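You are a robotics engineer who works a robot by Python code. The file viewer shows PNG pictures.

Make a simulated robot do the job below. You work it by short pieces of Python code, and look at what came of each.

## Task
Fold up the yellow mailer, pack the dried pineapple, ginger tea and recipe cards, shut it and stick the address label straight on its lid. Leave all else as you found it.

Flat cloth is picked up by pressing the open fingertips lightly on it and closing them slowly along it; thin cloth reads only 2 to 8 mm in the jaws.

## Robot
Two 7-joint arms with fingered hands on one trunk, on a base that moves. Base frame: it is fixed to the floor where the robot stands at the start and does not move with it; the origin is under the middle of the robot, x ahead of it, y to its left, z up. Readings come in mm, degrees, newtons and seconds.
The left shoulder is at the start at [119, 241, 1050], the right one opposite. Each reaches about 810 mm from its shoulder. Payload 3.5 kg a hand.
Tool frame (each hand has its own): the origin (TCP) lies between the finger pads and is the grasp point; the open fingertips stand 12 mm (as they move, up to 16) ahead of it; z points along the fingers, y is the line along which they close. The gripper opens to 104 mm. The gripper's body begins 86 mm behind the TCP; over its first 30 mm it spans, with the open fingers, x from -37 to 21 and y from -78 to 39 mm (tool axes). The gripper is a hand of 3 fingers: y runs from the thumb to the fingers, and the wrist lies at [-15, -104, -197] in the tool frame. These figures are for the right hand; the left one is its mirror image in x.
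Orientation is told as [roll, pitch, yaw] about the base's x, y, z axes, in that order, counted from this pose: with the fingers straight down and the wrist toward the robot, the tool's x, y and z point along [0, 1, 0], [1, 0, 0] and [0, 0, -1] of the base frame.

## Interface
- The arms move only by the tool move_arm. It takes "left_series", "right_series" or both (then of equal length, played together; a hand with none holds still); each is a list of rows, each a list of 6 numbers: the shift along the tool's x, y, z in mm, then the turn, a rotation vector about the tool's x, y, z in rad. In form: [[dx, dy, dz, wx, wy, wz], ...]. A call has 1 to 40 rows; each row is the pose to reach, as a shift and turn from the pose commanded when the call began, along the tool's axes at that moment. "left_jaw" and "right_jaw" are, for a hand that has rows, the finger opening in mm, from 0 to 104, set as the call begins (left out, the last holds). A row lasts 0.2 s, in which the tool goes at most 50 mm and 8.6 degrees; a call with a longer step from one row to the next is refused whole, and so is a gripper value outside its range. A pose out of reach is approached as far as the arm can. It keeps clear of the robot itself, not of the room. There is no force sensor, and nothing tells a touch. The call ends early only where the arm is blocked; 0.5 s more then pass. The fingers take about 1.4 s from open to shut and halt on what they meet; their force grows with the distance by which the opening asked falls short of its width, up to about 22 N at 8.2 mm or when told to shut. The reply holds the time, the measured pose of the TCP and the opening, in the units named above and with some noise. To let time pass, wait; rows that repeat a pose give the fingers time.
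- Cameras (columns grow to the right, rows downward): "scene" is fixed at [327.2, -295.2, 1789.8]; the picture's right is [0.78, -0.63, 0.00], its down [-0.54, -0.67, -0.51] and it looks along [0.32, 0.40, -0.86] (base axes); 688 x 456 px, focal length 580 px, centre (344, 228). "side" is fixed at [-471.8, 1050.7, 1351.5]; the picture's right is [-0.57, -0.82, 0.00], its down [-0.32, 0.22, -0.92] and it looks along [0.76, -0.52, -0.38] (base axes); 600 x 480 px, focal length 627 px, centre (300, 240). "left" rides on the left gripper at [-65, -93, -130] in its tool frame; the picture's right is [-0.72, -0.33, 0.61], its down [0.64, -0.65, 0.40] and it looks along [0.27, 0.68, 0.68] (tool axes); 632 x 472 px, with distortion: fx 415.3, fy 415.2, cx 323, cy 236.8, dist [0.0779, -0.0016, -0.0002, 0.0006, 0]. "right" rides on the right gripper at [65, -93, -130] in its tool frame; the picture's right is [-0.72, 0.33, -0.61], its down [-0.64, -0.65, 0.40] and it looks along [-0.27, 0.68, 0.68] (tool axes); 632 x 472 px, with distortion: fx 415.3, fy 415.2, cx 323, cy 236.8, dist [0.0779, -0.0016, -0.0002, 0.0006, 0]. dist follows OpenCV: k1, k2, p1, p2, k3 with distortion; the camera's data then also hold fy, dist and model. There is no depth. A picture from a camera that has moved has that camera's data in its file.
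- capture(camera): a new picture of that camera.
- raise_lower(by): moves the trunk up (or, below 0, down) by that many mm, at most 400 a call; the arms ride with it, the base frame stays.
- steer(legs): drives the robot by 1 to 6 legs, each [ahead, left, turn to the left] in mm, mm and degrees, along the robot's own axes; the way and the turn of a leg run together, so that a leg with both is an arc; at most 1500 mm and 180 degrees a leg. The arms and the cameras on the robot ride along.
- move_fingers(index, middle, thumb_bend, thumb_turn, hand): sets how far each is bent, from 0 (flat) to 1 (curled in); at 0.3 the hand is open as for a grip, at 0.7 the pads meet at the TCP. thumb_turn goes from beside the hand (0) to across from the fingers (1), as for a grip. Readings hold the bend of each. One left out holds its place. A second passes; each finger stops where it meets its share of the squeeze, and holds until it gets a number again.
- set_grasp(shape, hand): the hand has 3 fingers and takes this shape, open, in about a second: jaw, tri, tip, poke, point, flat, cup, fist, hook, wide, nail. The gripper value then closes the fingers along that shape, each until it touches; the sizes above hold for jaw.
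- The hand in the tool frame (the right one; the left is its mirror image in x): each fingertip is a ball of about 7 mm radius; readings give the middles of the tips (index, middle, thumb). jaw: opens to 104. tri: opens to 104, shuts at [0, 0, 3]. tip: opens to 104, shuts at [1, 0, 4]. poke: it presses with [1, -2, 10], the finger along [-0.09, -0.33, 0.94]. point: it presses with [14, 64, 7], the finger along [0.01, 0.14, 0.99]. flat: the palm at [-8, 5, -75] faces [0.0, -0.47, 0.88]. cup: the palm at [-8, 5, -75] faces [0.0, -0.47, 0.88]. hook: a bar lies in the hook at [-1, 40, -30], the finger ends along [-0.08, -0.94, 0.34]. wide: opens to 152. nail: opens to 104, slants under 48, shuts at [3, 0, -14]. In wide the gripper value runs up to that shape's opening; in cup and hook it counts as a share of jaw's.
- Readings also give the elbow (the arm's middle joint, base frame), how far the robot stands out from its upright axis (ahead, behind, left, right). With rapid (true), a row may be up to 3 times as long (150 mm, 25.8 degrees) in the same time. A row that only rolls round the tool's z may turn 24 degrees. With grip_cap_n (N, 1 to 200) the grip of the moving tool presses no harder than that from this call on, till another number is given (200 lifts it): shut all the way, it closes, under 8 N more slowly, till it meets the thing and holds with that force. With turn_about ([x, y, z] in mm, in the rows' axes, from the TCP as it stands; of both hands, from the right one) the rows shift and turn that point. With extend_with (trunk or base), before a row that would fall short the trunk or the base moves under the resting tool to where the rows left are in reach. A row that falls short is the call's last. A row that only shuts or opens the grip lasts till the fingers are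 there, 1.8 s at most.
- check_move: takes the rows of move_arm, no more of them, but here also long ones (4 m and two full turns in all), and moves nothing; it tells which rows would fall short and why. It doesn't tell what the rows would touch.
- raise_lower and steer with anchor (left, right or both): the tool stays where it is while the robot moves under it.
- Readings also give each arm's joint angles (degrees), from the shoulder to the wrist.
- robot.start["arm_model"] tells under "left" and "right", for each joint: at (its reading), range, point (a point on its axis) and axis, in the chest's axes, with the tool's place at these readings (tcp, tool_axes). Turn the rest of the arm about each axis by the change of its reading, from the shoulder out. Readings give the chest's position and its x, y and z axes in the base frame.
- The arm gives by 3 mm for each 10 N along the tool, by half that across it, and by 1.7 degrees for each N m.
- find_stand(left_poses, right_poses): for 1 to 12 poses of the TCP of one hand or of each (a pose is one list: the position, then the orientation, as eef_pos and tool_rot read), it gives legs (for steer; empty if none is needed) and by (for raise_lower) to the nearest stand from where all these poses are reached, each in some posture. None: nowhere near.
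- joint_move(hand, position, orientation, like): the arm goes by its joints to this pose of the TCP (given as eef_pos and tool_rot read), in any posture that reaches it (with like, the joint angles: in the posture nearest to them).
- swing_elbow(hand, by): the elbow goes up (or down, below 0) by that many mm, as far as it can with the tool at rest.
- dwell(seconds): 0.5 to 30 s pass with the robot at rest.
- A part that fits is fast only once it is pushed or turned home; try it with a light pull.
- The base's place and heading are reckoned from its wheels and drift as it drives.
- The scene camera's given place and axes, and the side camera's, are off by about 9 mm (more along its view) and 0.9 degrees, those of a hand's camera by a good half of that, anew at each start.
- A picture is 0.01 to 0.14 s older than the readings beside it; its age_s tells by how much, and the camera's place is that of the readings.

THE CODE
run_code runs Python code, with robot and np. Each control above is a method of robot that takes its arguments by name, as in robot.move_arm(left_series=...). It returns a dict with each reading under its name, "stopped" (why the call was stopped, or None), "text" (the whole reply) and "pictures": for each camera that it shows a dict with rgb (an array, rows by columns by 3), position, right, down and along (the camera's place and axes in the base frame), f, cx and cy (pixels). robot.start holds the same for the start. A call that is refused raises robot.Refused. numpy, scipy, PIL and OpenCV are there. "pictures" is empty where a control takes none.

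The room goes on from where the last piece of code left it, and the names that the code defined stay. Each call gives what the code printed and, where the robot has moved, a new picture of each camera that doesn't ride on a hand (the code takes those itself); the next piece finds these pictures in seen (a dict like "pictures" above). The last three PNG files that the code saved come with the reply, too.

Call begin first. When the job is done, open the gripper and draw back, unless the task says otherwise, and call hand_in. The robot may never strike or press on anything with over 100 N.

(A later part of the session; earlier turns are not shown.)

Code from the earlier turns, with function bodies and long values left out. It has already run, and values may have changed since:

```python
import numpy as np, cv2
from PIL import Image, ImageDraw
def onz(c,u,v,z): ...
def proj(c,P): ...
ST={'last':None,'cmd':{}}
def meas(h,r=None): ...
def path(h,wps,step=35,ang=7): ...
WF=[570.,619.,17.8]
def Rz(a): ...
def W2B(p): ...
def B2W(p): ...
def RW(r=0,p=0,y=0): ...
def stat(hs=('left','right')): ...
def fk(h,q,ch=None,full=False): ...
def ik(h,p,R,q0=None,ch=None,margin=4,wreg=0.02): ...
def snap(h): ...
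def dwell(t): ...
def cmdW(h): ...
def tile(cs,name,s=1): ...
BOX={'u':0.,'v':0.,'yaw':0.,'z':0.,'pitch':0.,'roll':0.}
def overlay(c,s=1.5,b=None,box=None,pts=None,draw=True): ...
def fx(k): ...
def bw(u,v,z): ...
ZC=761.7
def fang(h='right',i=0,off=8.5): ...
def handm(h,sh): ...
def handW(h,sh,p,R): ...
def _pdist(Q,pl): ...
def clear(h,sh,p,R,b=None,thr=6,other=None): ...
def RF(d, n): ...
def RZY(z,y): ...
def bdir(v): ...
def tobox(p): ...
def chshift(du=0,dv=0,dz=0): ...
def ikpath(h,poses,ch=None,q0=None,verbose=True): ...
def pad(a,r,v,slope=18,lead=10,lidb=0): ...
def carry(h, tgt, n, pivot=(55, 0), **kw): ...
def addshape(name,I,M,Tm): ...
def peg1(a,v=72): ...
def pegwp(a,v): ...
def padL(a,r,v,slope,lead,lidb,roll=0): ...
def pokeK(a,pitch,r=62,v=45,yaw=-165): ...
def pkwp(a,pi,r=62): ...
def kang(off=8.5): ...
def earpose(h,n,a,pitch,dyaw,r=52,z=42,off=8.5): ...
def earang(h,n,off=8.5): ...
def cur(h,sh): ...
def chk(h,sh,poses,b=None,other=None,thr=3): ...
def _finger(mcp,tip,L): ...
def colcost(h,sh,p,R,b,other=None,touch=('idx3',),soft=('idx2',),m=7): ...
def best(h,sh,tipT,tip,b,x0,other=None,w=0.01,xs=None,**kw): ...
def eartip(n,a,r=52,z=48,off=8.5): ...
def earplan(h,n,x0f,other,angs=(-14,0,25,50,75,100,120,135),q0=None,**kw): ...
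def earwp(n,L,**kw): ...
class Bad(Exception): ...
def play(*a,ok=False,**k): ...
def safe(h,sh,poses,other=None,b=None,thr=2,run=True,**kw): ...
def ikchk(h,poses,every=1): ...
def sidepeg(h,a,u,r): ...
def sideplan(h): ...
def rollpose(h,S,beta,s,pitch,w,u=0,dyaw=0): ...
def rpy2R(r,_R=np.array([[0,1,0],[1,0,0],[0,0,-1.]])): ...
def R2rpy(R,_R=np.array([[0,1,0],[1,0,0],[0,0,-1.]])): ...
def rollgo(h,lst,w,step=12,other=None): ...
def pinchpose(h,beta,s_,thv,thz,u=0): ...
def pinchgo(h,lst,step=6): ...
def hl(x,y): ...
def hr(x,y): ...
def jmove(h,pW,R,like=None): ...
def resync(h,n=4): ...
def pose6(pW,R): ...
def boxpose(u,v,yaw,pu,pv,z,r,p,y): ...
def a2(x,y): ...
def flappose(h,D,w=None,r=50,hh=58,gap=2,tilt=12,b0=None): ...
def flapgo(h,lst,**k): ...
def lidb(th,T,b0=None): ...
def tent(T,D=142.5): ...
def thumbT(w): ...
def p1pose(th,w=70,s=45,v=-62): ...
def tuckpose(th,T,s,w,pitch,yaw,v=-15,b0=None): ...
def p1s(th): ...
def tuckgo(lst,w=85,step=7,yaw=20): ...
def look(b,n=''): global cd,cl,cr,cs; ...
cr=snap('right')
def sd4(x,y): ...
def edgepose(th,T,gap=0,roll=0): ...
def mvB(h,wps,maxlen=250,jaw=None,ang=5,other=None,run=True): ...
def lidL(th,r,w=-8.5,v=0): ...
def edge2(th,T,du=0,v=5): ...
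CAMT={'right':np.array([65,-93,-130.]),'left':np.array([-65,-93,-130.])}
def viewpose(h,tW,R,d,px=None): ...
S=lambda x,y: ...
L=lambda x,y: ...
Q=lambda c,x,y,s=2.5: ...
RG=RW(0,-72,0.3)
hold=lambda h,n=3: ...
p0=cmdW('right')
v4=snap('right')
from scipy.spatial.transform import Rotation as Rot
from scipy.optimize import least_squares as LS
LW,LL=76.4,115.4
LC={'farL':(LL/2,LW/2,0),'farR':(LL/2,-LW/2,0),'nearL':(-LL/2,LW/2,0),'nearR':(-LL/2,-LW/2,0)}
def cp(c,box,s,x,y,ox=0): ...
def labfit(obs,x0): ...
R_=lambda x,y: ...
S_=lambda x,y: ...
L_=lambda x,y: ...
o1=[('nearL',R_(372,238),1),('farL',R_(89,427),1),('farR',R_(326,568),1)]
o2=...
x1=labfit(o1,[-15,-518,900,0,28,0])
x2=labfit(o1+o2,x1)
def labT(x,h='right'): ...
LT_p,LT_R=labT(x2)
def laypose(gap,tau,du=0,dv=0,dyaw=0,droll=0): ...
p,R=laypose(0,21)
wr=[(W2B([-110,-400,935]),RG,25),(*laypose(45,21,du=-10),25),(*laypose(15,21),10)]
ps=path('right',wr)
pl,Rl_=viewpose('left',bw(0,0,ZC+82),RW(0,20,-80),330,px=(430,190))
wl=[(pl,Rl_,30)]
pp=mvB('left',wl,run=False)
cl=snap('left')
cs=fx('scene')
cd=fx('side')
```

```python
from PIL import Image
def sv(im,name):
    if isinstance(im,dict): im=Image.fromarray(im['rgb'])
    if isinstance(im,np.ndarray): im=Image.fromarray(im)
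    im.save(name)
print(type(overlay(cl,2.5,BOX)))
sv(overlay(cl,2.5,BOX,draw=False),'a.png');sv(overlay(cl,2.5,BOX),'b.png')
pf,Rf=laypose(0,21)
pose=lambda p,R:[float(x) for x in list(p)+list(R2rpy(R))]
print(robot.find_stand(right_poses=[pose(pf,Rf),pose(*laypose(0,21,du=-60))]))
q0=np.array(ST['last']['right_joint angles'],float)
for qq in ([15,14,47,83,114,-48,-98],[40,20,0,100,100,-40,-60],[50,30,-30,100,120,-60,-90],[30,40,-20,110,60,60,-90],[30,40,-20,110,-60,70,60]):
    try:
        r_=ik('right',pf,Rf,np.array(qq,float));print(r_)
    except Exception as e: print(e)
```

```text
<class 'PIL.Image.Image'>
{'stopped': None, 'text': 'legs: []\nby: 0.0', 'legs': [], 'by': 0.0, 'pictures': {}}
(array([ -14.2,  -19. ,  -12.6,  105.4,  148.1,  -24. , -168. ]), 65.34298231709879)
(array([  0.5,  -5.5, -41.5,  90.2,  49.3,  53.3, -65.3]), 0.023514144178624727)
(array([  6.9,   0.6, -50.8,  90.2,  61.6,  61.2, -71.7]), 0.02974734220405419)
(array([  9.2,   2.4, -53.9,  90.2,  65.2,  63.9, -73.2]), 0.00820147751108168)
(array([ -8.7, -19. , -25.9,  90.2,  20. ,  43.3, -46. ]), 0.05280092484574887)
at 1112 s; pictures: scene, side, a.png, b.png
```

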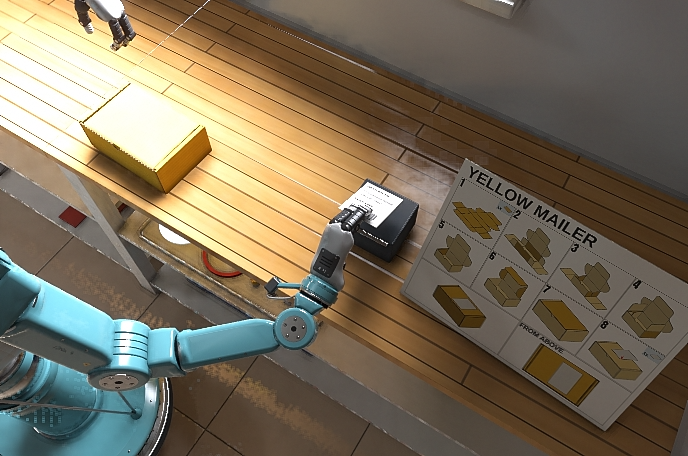

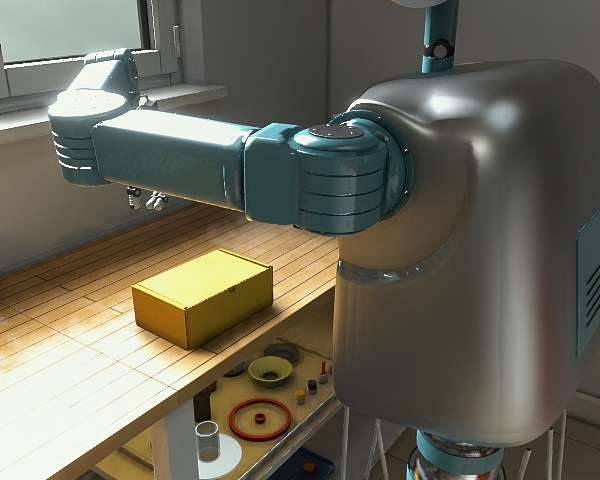

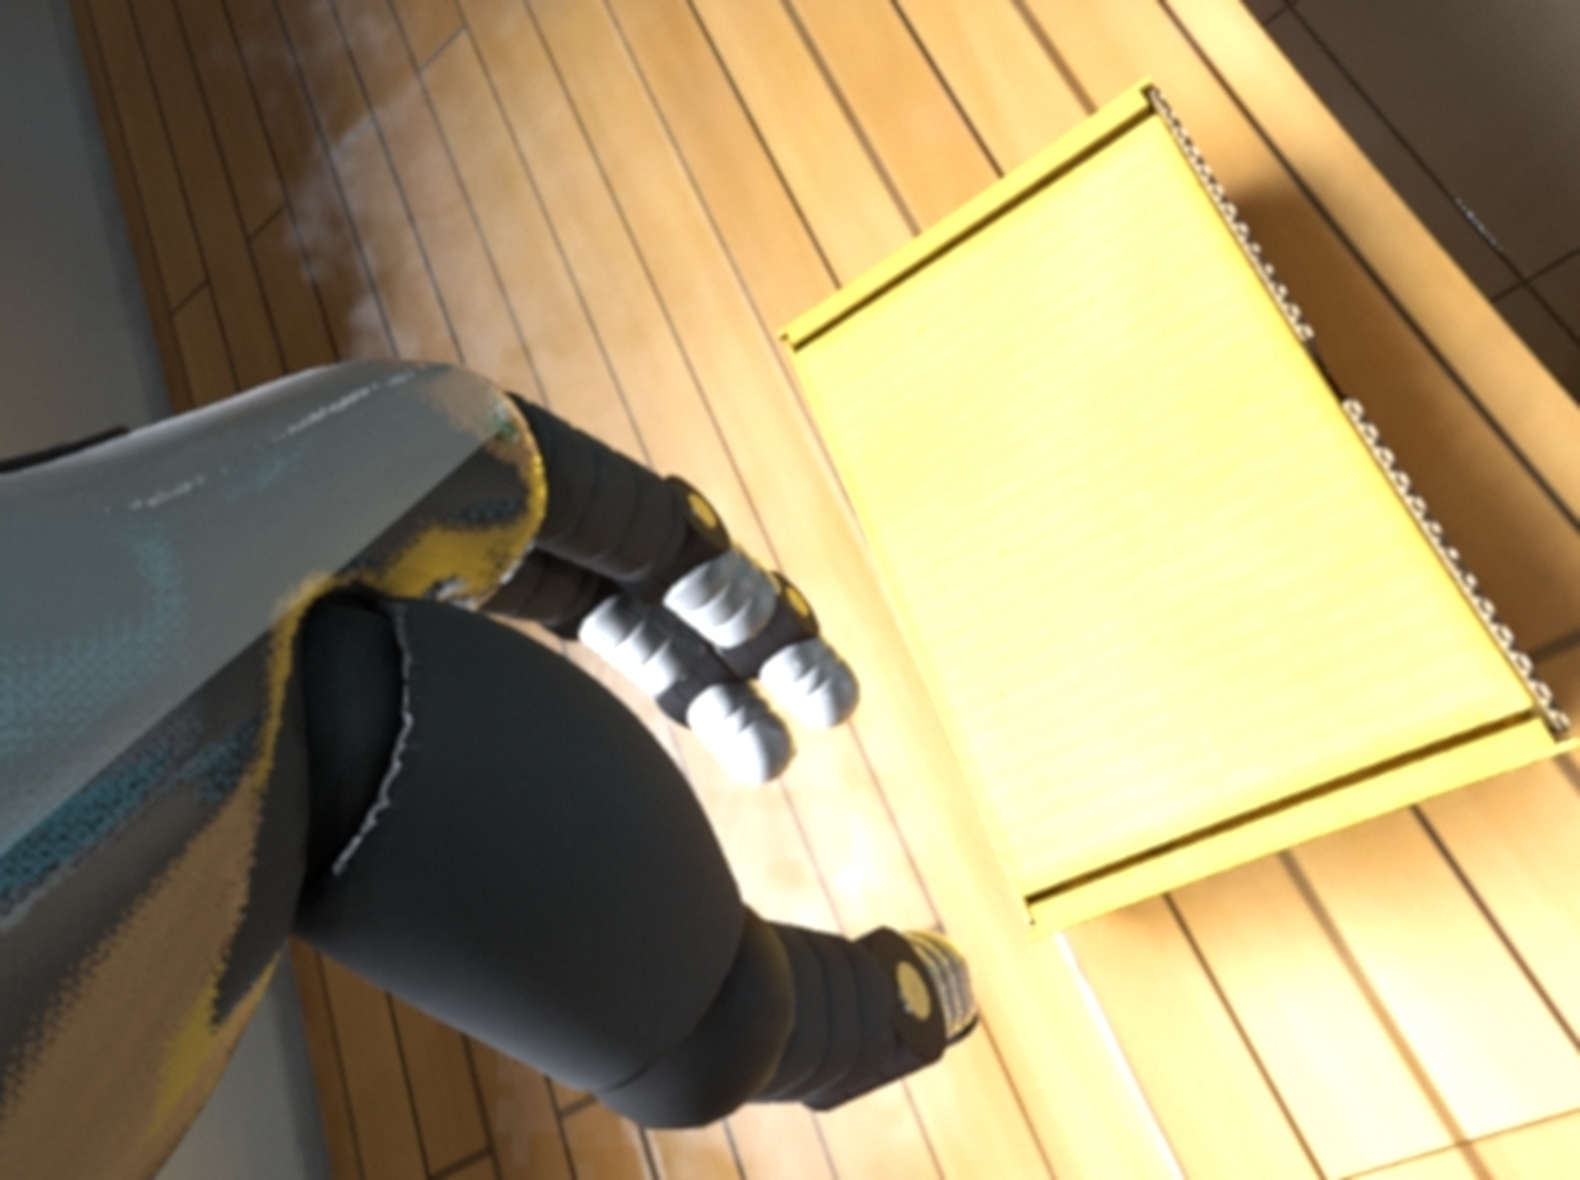

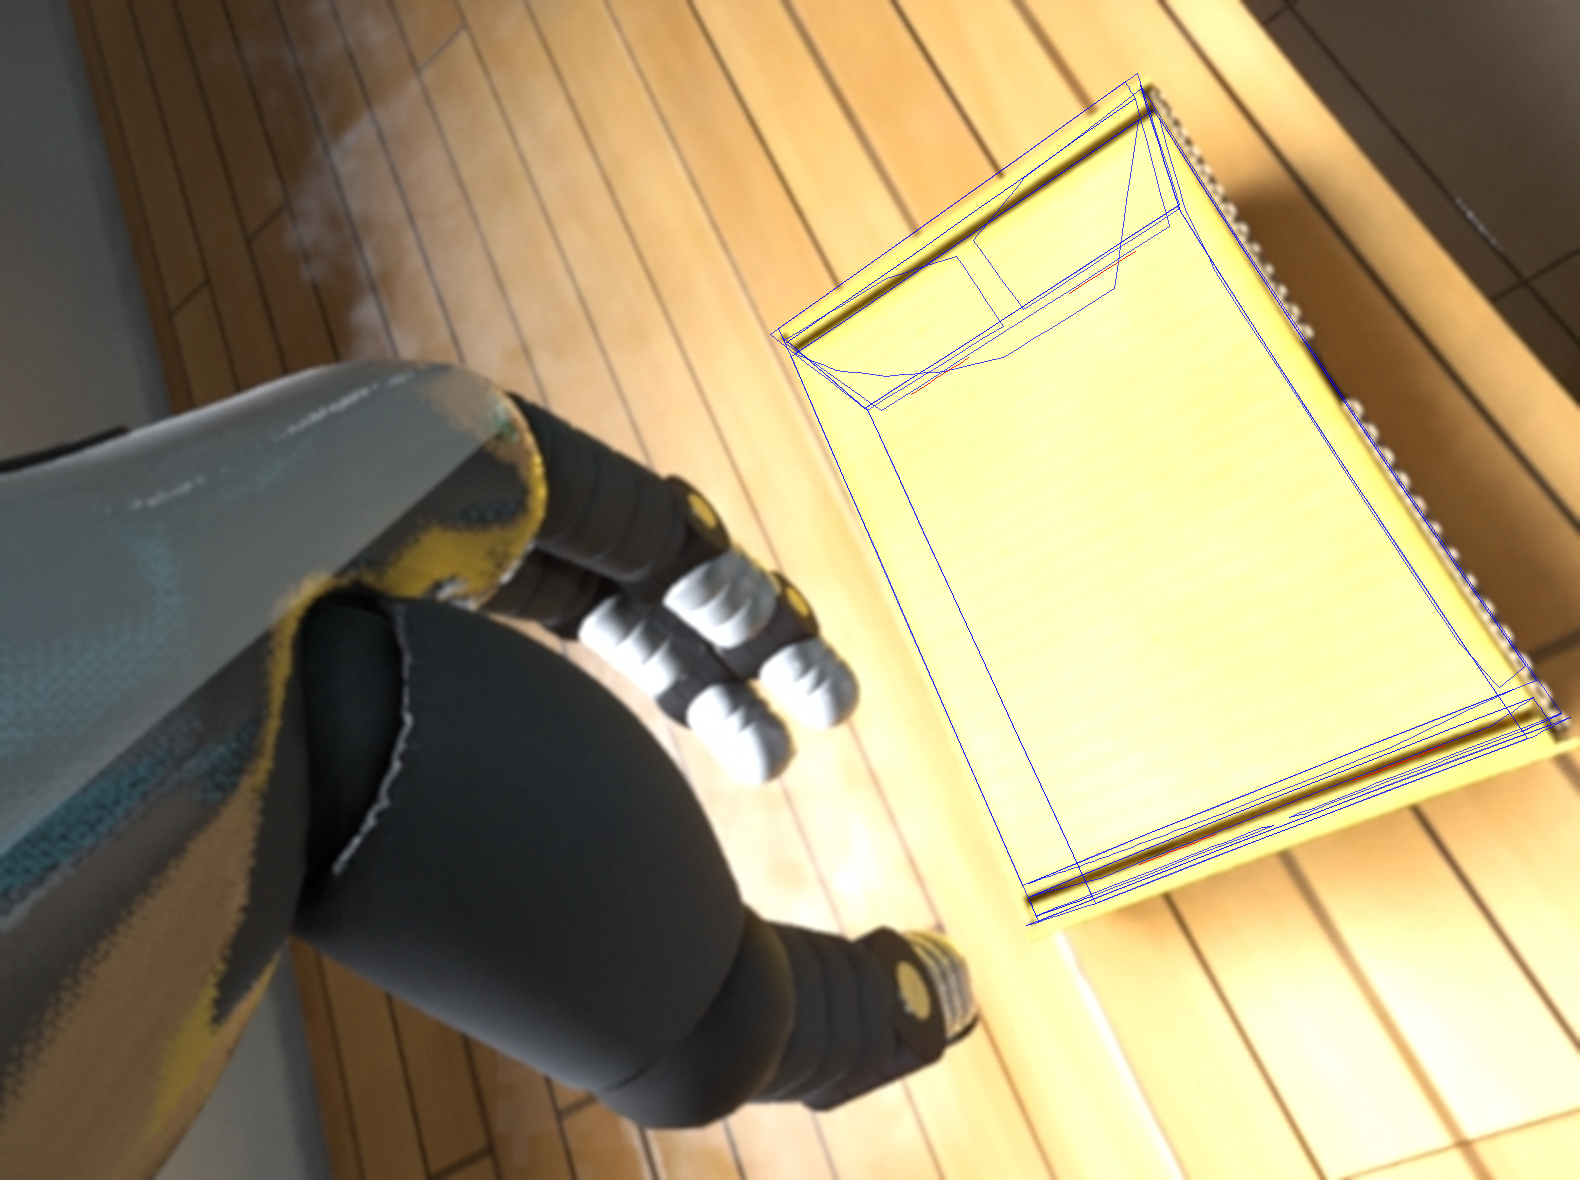

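```python
def lidfit(c,pts,z=ZC+82.5,s=2.5):
    P=np.array([onz(c,x/s-.5,y/s-.5,z) for x,y in pts])  # BR,FR,BL,FL
    cen=P.mean(0);dl=((P[2]-P[0])+(P[3]-P[1]))/2;dd=((P[0]-P[1])+(P[2]-P[3]))/2
    print('centre',cen.round(1),'width %.1f depth %.1f'%(np.linalg.norm(dl),np.linalg.norm(dd)),'yaw by long %.2f by short %.2f'%(np.degrees(np.arctan2(dl[1],dl[0]))-90,np.degrees(np.arctan2(dd[1],dd[0]))));return P
lidfit(cl,[(794,348),(1155,110),(1028,901),(1536,714)]);print(BOX['u'],BOX['v'],BOX['yaw'])
ph,Rh=laypose(100,21,du=-10)
q1,e=ik('right',ph,Rh,np.array([20,15,-60,95,75,60,-70.]));print(q1,e,B2W(ph))
for t in np.linspace(0,1,11):
    q=q0+(q1-q0)*t;p,R=fk('right',q)[:2]
    lc=np.array([B2W(p+R@(LT_p+LT_R@np.array(v))) for v in LC.values()])
    print(round(t,1),B2W(p).round(),(R2rpy(R)-np.array([0,0,WF[2]])).round(),lc.min(0).round(),lc.max(0).round(),clear('right',0,p,R,b=BOX,thr=40))
```

```text
centre [-70.3  10.  844.2] width 203.2 depth 135.3 yaw by long -2.37 by short -2.83
-69.5410685254126 6.783717868491118 -1.4
[ 12.9   5.  -58.7 111.   79.7  62.8 -97.1] 0.008397423876704927 [-122.3   -9.6  981.1]
0.0 [ -58. -519.  923.] [  1. -72.  -0.] [ -69. -560.  878.] [  42. -477.  929.] {}
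0.1 [ -17. -474.  909.] [ -3. -67.   3.] [ -28. -514.  856.] [  79. -433.  917.] {}
0.2 [  14. -422.  899.] [ -7. -64.   6.] [   3. -462.  840.] [ 107. -384.  909.] {}
0.3 [  35. -365.  894.] [-12. -63.  10.] [  25. -406.  831.] [ 126. -329.  905.] {}
0.4 [  45. -306.  895.] [-16. -62.  13.] [  35. -350.  831.] [ 135. -270.  907.] {}
0.5 [  43. -245.  901.] [-20. -63.  15.] [  34. -291.  838.] [ 134. -209.  914.] {}
0.6 [  30. -185.  912.] [-22. -64.  17.] [  21. -233.  852.] [ 122. -149.  926.] {'F': ('cam', 1), 'Ld': ('cam', 9), 'T': ('cam', 12), 'FR': ('cam', 3), 'SR': ('cam', -1), 'PR': ('cam', -1), 'IR': ('cam', 3), 'DR': ('cam', 9)}
0.7 [   6. -130.  927.] [-22. -67.  16.] [  -2. -177.  871.] [100. -93. 940.] {'F': ('cam', 13), 'Ld': ('cam', 14), 'T': ('cam', 14), 'FR': ('cam', 35), 'SR': ('cam', 37), 'PR': ('cam', 32), 'IR': ('cam', 32), 'DR': ('cam', 30)}
0.8 [-29. -80. 945.] [-18. -71.  13.] [ -37. -127.  895.] [ 67. -44. 956.] {}
0.9 [-72. -40. 963.] [ -8. -74.   3.] [-81. -85. 920.] [ 26.  -3. 972.] {}
1.0 [-122.  -10.  981.] [ 11. -75. -16.] [-132.  -53.  944.] [-22.  26. 986.] {}
at 1112 s; pictures: none, as the robot has not moved
```

```python
BOX.update(u=-70.0,v=9.0,yaw=-2.2)
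pl0=cmdW('left');RLv=ST['cmd']['left'][1]
mvB('left',[(W2B(pl0+[-30,140,10]),RLv,35)],maxlen=200,jaw=40)
mvB('right',[(W2B([-80,-480,1020]),RG,20),(W2B([-90,-410,1040]),RW(0,-66,0),20)],maxlen=250,jaw=0);dwell(.5)
stat(['right'])
q0=np.array(ST['last']['right_joint angles'],float)
ph,Rh=laypose(150,30,du=0,dv=-90)
for seed in ([20,15,-60,95,75,60,-70.],[15,10,-20,110,90,40,-80.]):
  q1,e=ik('right',ph,Rh,np.array(seed));print(q1,e,B2W(ph))
  for t in np.linspace(0,1,6):
    q=q0+(q1-q0)*t;p,R=fk('right',q)[:2]
    lc=np.array([B2W(p+R@(LT_p+LT_R@np.array(v))) for v in LC.values()])
    print(round(t,1),B2W(p).round(),(R2rpy(R)-np.array([0,0,WF[2]])).round(),lc.min(0).round(),lc.max(0).round(),clear('right',0,p,R,b=BOX,thr=60,other=cur('left',40)))
```

```text
right W [ -88.1 -410.1 1039.2] rpy [ -0.2 -66.3   0.5] err [ 1.9 -0.1 -0.8] w 0.2 tips [ -82.5 -403.3 1042.5] [ -81.9 -421.2 1044.4] [ -88.9 -410.4 1032.3] q [ -1.  17.  35. 126.  67. -28. -35.] elb [-533. -336.  883.]
[  23.5   19.1  -55.1  135.9  113.1   73.  -120.9] 0.02080015203459779 [-109.5  -97.3 1046.1]
0.0 [ -90. -411. 1039.] [ -0. -66.   0.] [-101. -451.  985.] [   5. -368. 1046.] {}
0.2 [ -65. -319. 1107.] [-21. -84.  25.] [ -79. -360. 1082.] [  43. -272. 1115.] {}
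0.4 [ -66. -253. 1150.] [ 156.  -84. -153.] [ -79. -294. 1147.] [  43. -206. 1153.] {}
0.6 [ -72. -202. 1154.] [ 118.  -80. -119.] [ -83. -243. 1148.] [  36. -161. 1158.] {}
0.8 [ -81. -150. 1116.] [ 60. -78. -64.] [ -91. -191. 1090.] [  23. -114. 1124.] {}
1.0 [-109.  -97. 1046.] [  5. -67. -12.] [-119. -141.  994.] [ -16.  -61. 1052.] {}
[   9.1    6.8  -42.4  135.9  110.4   54.4 -129.1] 0.019919866333691826 [-109.5  -97.3 1046.1]
0.0 [ -90. -411. 1039.] [ -0. -66.   0.] [-101. -451.  985.] [   5. -368. 1046.] {}
0.2 [ -70. -328. 1077.] [-17. -79.  20.] [ -83. -368. 1043.] [  36. -283. 1086.] {}
0.4 [ -68. -265. 1104.] [-27. -88.  27.] [ -80. -306. 1087.] [  39. -223. 1110.] {}
0.6 [ -74. -215. 1109.] [ 75. -86. -79.] [ -83. -255. 1095.] [  31. -179. 1111.] {}
0.8 [ -84. -162. 1087.] [ 34. -79. -41.] [ -95. -207. 1057.] [  20. -126. 1093.] {}
1.0 [-109.  -97. 1046.] [  5. -67. -12.] [-119. -141.  994.] [ -16.  -61. 1052.] {}
at 1116 s; pictures: scene, side
```

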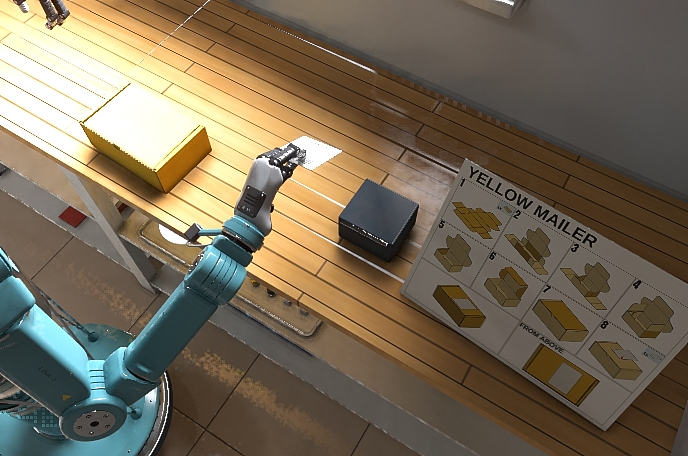

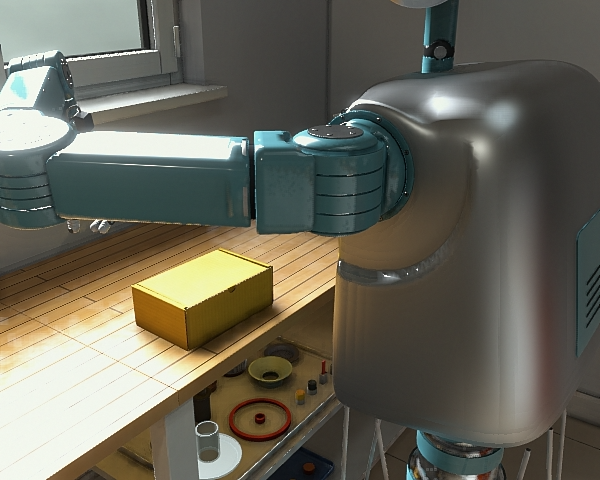

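```python
wr=[(*laypose(150,30,du=20,dv=-90),25),(*laypose(90,26,du=0),25),(*laypose(25,21),15)]
ps=path('right',wr);print(len(ps),ikchk('right',ps+[laypose(0,21),laypose(0,21,du=-30),laypose(0,21,du=-60)]))
chk('right',0,ps,b=BOX,other=cur('left',40),thr=20)
```

```text
23 0
at 1116 s; pictures: scene, side
```

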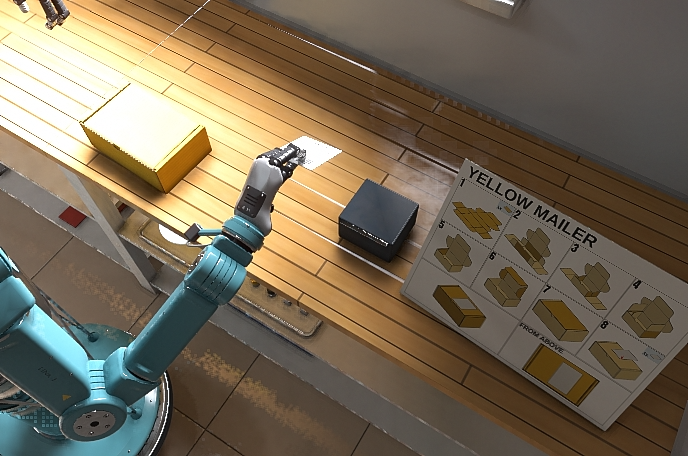

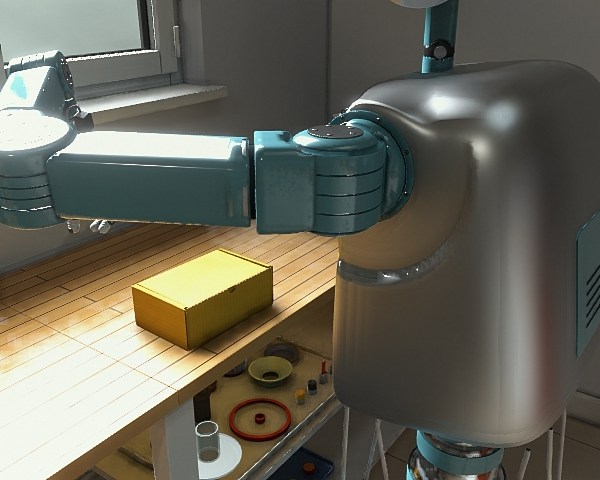

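```python
mvB('right',wr[:2],maxlen=520,jaw=0);stat(['right'])
mvB('right',wr[2:],maxlen=120,jaw=0);dwell(.3)
pl,Rl_=viewpose('left',bw(0,-10,ZC+90),RW(0,15,-85),300,px=(430,200));print(B2W(pl),B2W(pl+Rl_@CAMT['left']))
wl=[(pl,Rl_,30)];pp=mvB('left',wl,run=False);chk('left',40,pp,b=BOX,other=cur('right',0),thr=20)
mvB('left',wl,jaw=40);dwell(.7);stat()
def labW():
    p,R=ST['cmd']['right'];return {k:B2W(p+R@(LT_p+LT_R@np.array(v))) for k,v in LC.items()}
from PIL import ImageDraw
def labov(c,s,box=None,L=None):
    im=overlay(c,s,BOX,box=box,draw=False);d=ImageDraw.Draw(im);L=L or labW();o=box or (0,0)
    for k in L:
        q=np.array(proj(c,L[k])).ravel()[:2];x,y=(q[0]+.5-o[0])*s,(q[1]+.5-o[1])*s;d.ellipse([x-4,y-4,x+4,y+4],outline='red')
    return im
cl=snap('left');cr=snap('right');cs=fx('scene');cd=fx('side')
sv(labov(cl,2.5),'a.png');tile([labov(cr,2,(80,140,500,472)),labov(cd,5,(120,220,290,355))],'b.png')
```

```text
right W [-109.8   -7.1  979. ] rpy [  6.  -70.3 -12.6] err [-0.4  0.1 -0.6] w 0.1 tips [-103.8   -0.7  982.6] [-104.8  -19.1  983.2] [-110.1   -7.   972.1] q [ 16.   4. -60. 112. -91. -66.  76.] elb [-458. -236.  867.]
Traceback (most recent call last):
  File "code203", line 2, in <module>
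    mvB('right',wr[2:],maxlen=120,jaw=0);dwell(.3)
                                         ~~~~~^^^^
Refused: 0.3 is not a number from 0.5 to 30
at 1123 s; pictures: scene, side
```

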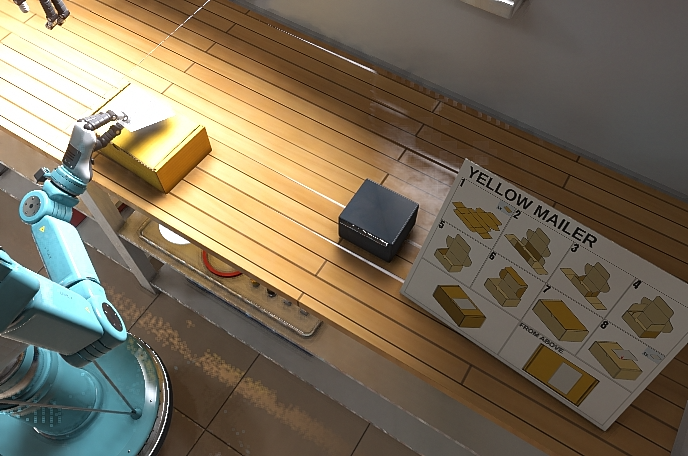

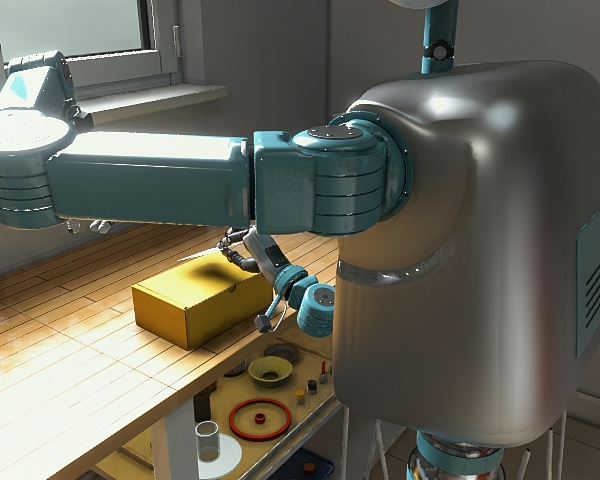

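```python
pl,Rl_=viewpose('left',bw(0,-10,ZC+90),RW(0,15,-85),300,px=(430,200));print(B2W(pl),B2W(pl+Rl_@CAMT['left']))
wl=[(pl,Rl_,30)];pp=mvB('left',wl,run=False);chk('left',40,pp,b=BOX,other=cur('right',0),thr=20)
mvB('left',wl,jaw=40);dwell(.7);stat()
def labW():
    p,R=ST['cmd']['right'];return {k:B2W(p+R@(LT_p+LT_R@np.array(v))) for k,v in LC.items()}
from PIL import ImageDraw
def labov(c,s,box=None,L=None):
    im=overlay(c,s,BOX,box=box,draw=False);d=ImageDraw.Draw(im);L=L or labW();o=box or (0,0)
    for k in L:
        q=np.array(proj(c,L[k])).ravel()[:2];x,y=(q[0]+.5-o[0])*s,(q[1]+.5-o[1])*s;d.ellipse([x-4,y-4,x+4,y+4],outline='red')
    return im
cl=snap('left');cr=snap('right');cs=fx('scene');cd=fx('side')
sv(labov(cl,2.5),'a.png');tile([labov(cr,2,(80,140,500,472)),labov(cd,5,(120,220,290,355))],'b.png')
```

```text
[-19.3  70.3 975.7] [ -89.   120.6 1125.3]
left W [-19.1  69.5 974.1] rpy [  0.2  15.2 -85. ] err [ 0.2 -0.8 -1.6] w 39.1 tips [-22.7  45.  962.8] [ -6.5  45.4 962.7] [-21.9  97.5 978.7] q [ 97.  17. -81.  66.  98. -80. -37.] elb [-215.  310. 1161.]
right W [-113.    -7.2  905.7] rpy [ 10.7 -75.4 -16.7] err [-0.  -0.1 -0.4] w 0.1 tips [-107.4   -0.8  909.8] [-108.3  -19.2  910.4] [-112.6   -7.1  898.8] q [  16.    7.  -63.   96. -103.  -71.   98.] elb [-458. -244.  866.]
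at 1126 s; pictures: scene, side, a.png, b.png
```

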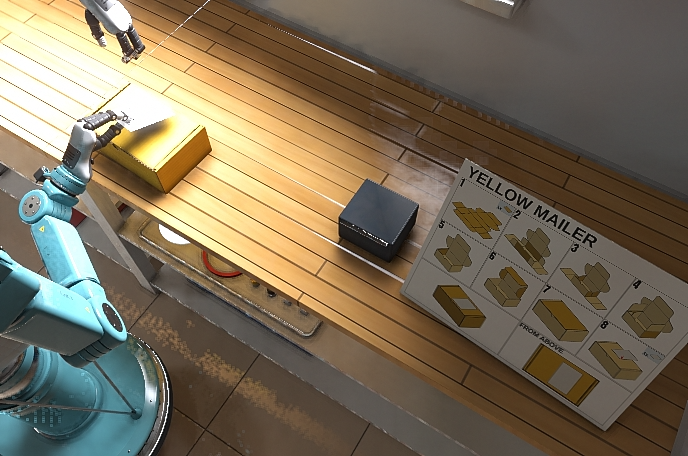

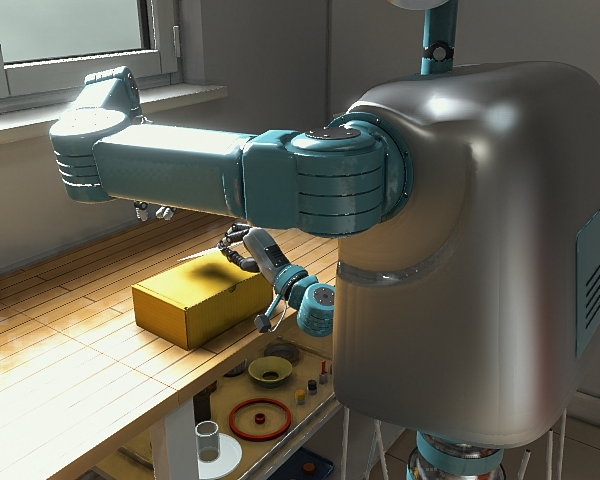

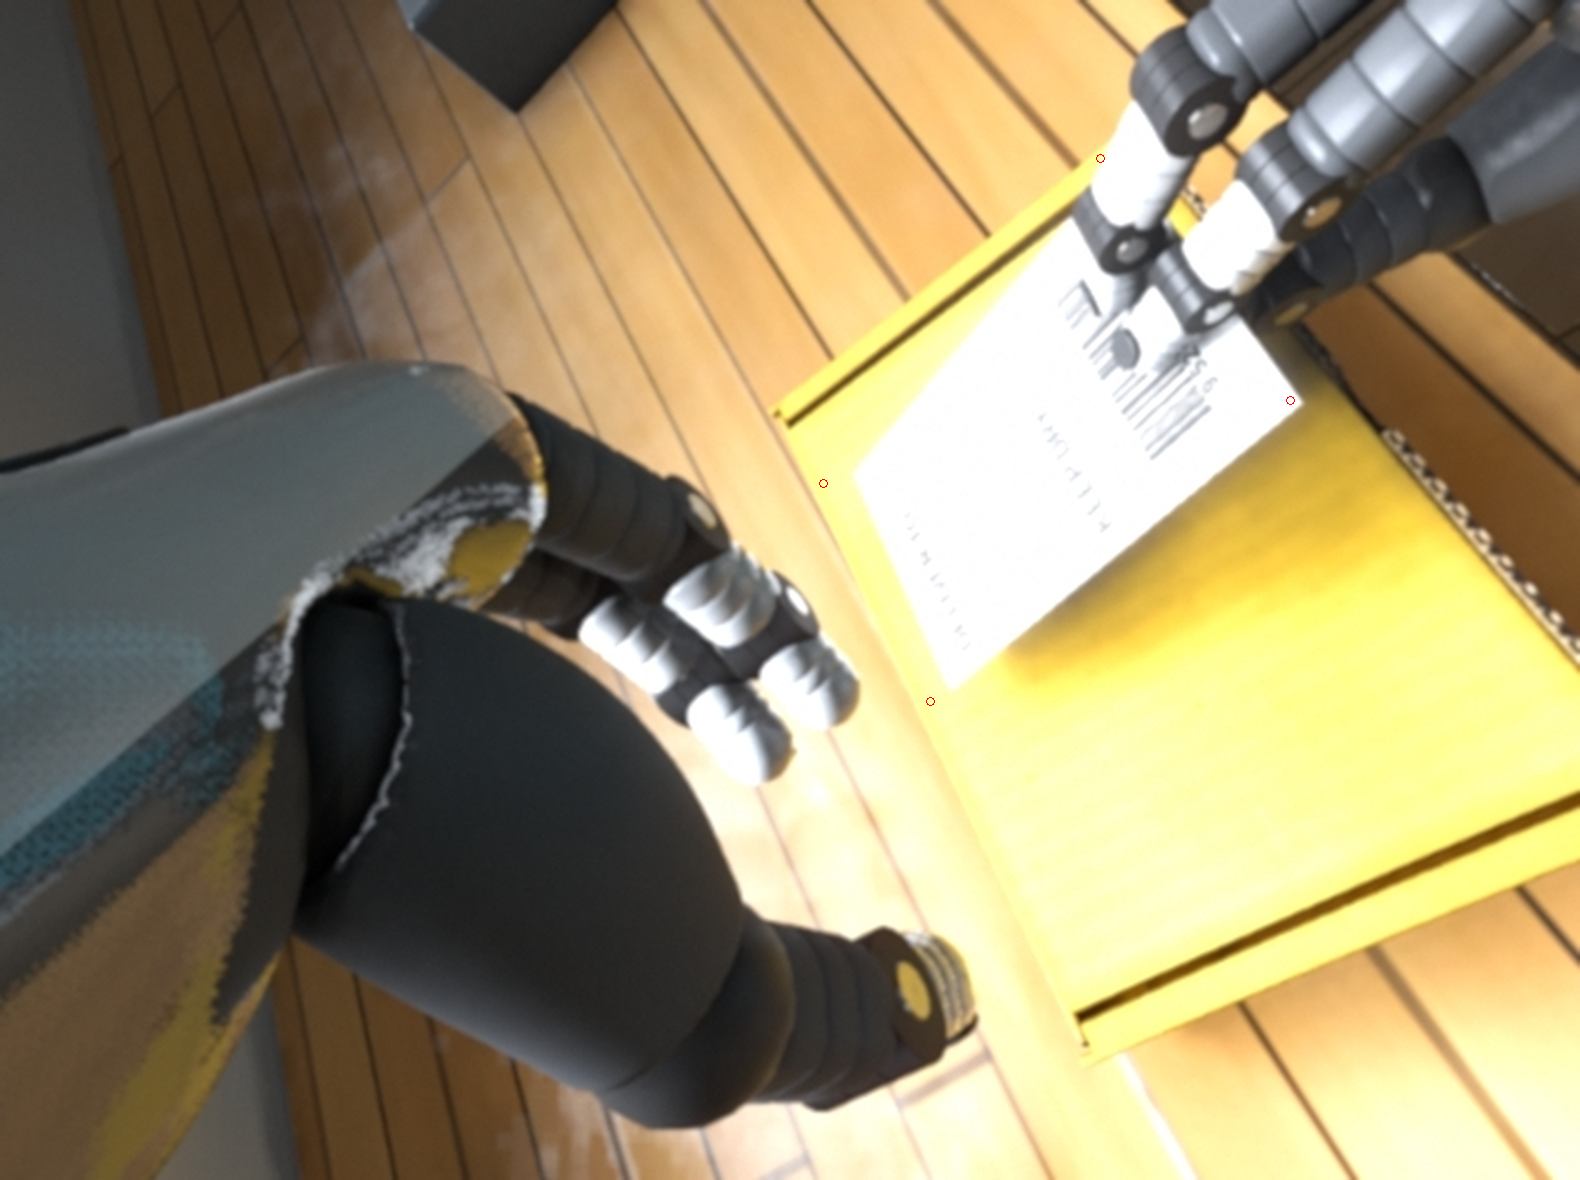

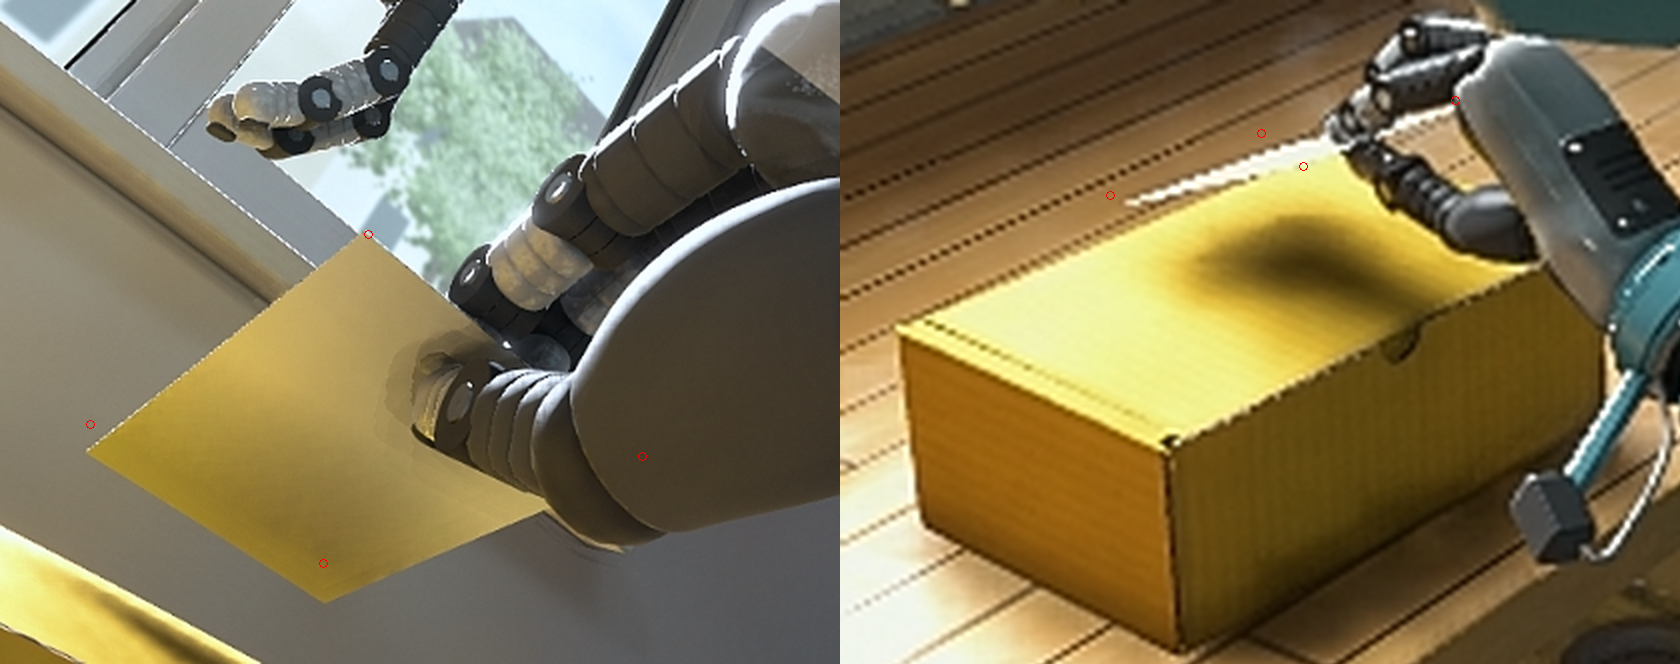

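```python
A_=lambda x,y:cp(cl,(0,0),2.5,x,y);R_=lambda x,y:cp(cr,(80,140),2,x,y);D_=lambda x,y:cp(cd,(120,220),5,x,y,840)
oL=[('farR',A_(852,475),1),('farL',A_(954,693),1),('nearL',A_(1305,402),1)]
oR=[('nearL',R_(368,232),1),('farL',R_(86,451),1),('farR',R_(326,603),1)]
oD=[('farL',D_(1124,204),.7)]
x0=np.array([-68,-11,885,0,25,-2.])
xa=labfit(oL,x0);xb=labfit(oR,x0);x3=labfit(oL+oR+oD,x0)
def lp(c,x,y,s=2.5,z=ZC+82.5): return np.array(onz(c,x/s-.5,y/s-.5,z))
BR,BL,L2,R2=lp(cl,790,424),lp(cl,1078,1018),lp(cl,1578,797),lp(cl,1075,211)
ang=lambda d:np.degrees(np.arctan2(d[1],d[0])).round(2)
print(BR,BL,(BR+BL)/2,'yaw back',ang(BL-BR)-90,'left',ang(BL-L2),'right',ang(BR-R2))
Rl=Rot.from_euler('xyz',x3[3:],degrees=True).as_matrix()
for k in LC: print(k,tobox(x3[:3]+Rl@np.array(LC[k])).round(1))
```

```text
label centre [-72.3 -10.1 887.1] roll,pitch,yaw [-0.2 25.1 -3.9] res [-0.  0. -0.  0.  0. -0.]
label centre [-74.1 -11.1 885.2] roll,pitch,yaw [ 2.  23.4 -4.1] res [-0.  0.  0. -0.  0. -0.]
label centre [-72.9 -11.2 885.5] roll,pitch,yaw [ 1.7 23.8 -3.9] res [ 0.9 -0.8 -1.8 -1.2  0.1 -1.1 -0.5 -0.1 -0.9  0.3 -0.9 -0.8 -0.   1. ]
[ -7.6 -96.  844.2] [  0.5 107.  844.2] [ -3.5   5.5 844.2] yaw back -2.269999999999996 left -2.09 right -3.19
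farL [ 52.3  16.2 101.6]
farR [ 49.1 -60.1  99.5]
nearL [-53.3  19.4 148.1]
nearR [-56.5 -56.9 146. ]
at 1126 s; pictures: none, as the robot has not moved
```

```python
BOX.update(u=-70.3,v=9.3,yaw=-2.4)
x3[3]=1.2
LT_p,LT_R=labT(x3)
p,R=laypose(4,22,du=1);print(tobox(B2W(p)),clear('right',0,p,R,b=BOX,thr=25))
mvB('right',[(*laypose(12,22,du=1),4),(p,R,3)],maxlen=40,jaw=0);dwell(.5)
cl=snap('left');cr=snap('right');cs=fx('scene');cd=fx('side')
sv(labov(cl,4,(280,40,632,330)),'a.png');tile([labov(cr,2,(80,140,500,472)),labov(cd,5,(120,220,290,355))],'b.png')
```

```text
[-36.8 -18.5 127.4] {'F': ('th2', 21), 'Ld': ('th2', 23), 'T': ('th2', 23)}
at 1128 s; pictures: scene, side, a.png, b.png
```

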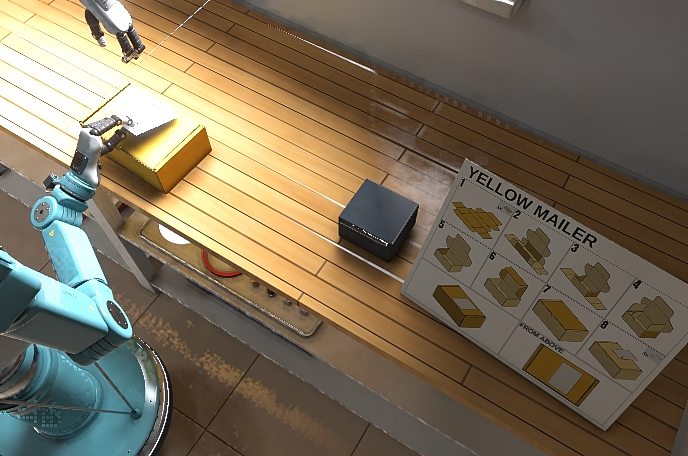

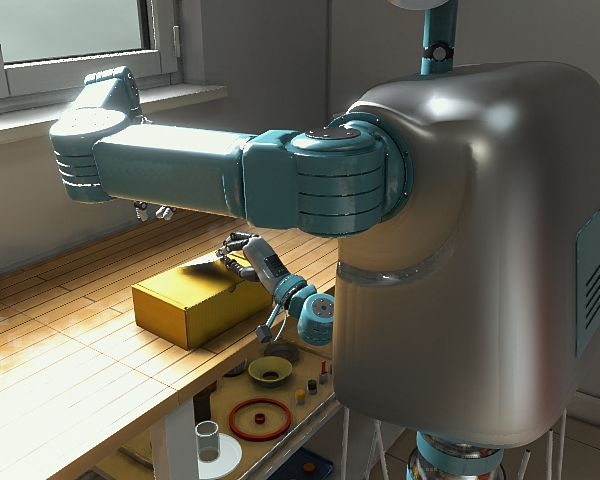

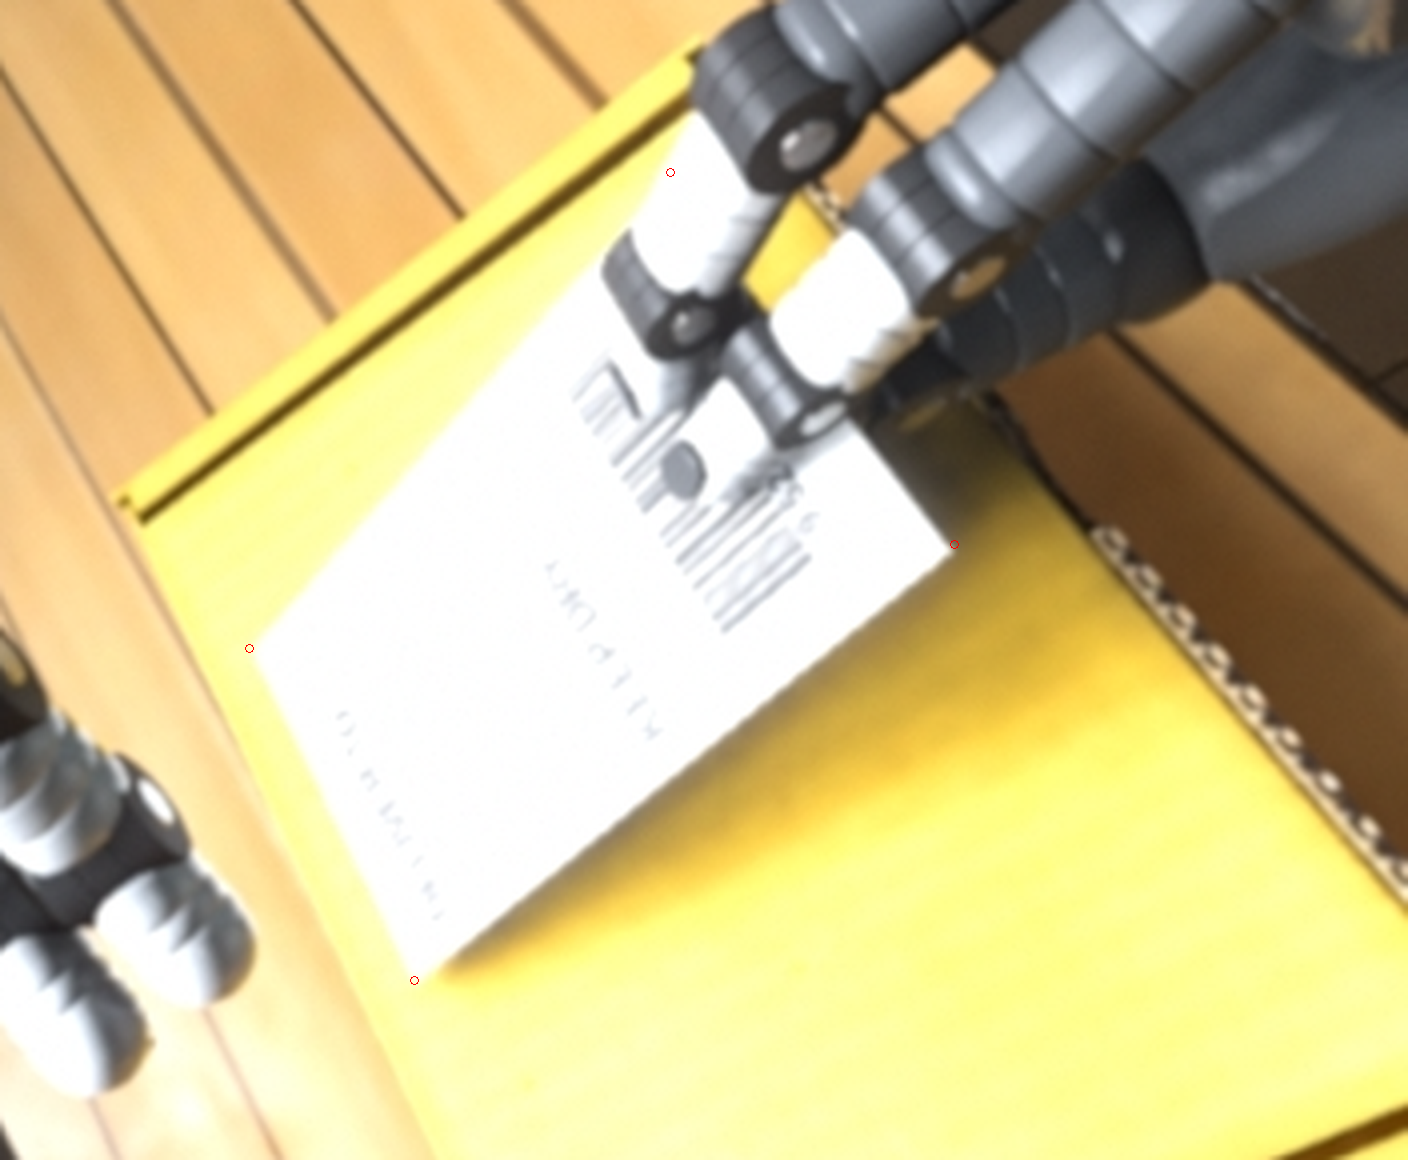

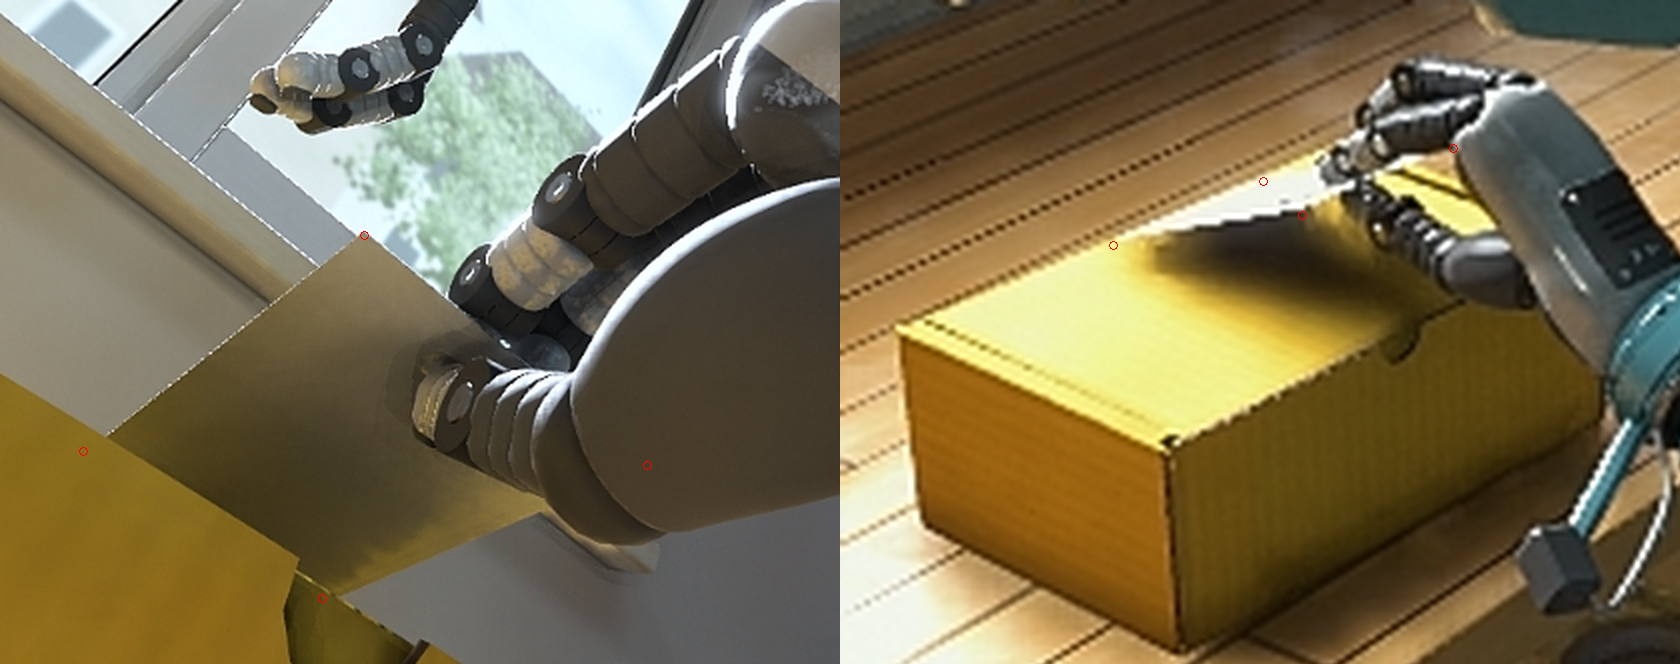

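```python
A_=lambda x,y:cp(cl,(280,40),4,x,y);R_=lambda x,y:cp(cr,(80,140),2,x,y)
x4=labfit([('farR',A_(252,650),1),('farL',A_(420,984),1),('nearL',A_(958,551),1),('nearL',R_(366,233),1)],x3)
Rl=Rot.from_euler('xyz',x4[3:],degrees=True).as_matrix()
for k in LC: print(k,tobox(x4[:3]+Rl@np.array(LC[k])).round(1))
p,R=laypose(0,22,du=1);pW=B2W(p)
p2=W2B(pW+bdir([-3.0,0,-9]))
print(clear('right',0,p2,R,b=BOX,thr=25),clear('right',12,p2,R,b=BOX,thr=25))
assert abs(x4[5]-BOX['yaw'])<1.2
mvB('right',[(p,R,2),(p2,R,2)],maxlen=20,jaw=0);dwell(.5);stat(['right'])
cl=snap('left');cr=snap('right');cs=fx('scene');cd=fx('side')
sv(labov(cl,4,(280,40,632,330)),'a.png');tile([labov(cr,2,(80,140,500,472)),labov(cd,5,(120,220,290,355))],'b.png')
```

```text
label centre [-67.  -10.4 869.8] roll,pitch,yaw [-0.4 22.6 -2.3] res [-0.   0.2 -0.  -0.3 -0.3 -1.5 -1.  -0.2]
farL [57.2 18.8 85.7]
farR [ 57.6 -57.6  86.2]
nearL [-49.4  18.6 130. ]
nearR [-49.  -57.8 130.5]
{'F': ('th2', 9), 'Ld': ('th2', 11), 'T': ('th2', 11)} {'F': ('th2', 5), 'Ld': ('th2', 7), 'T': ('th2', 7)}
right W [-110.4   -8.   875.4] rpy [  7.9 -77.3 -12.1] err [ 0.4 -0.4 -0.7] w 0.1 tips [-105.1   -1.3  879.6] [-105.5  -19.7  880.4] [-109.8   -8.   868.5] q [  18.    8.  -65.   88. -106.  -73.  106.] elb [-453. -250.  866.]
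at 1130 s; pictures: scene, side, a.png, b.png
```

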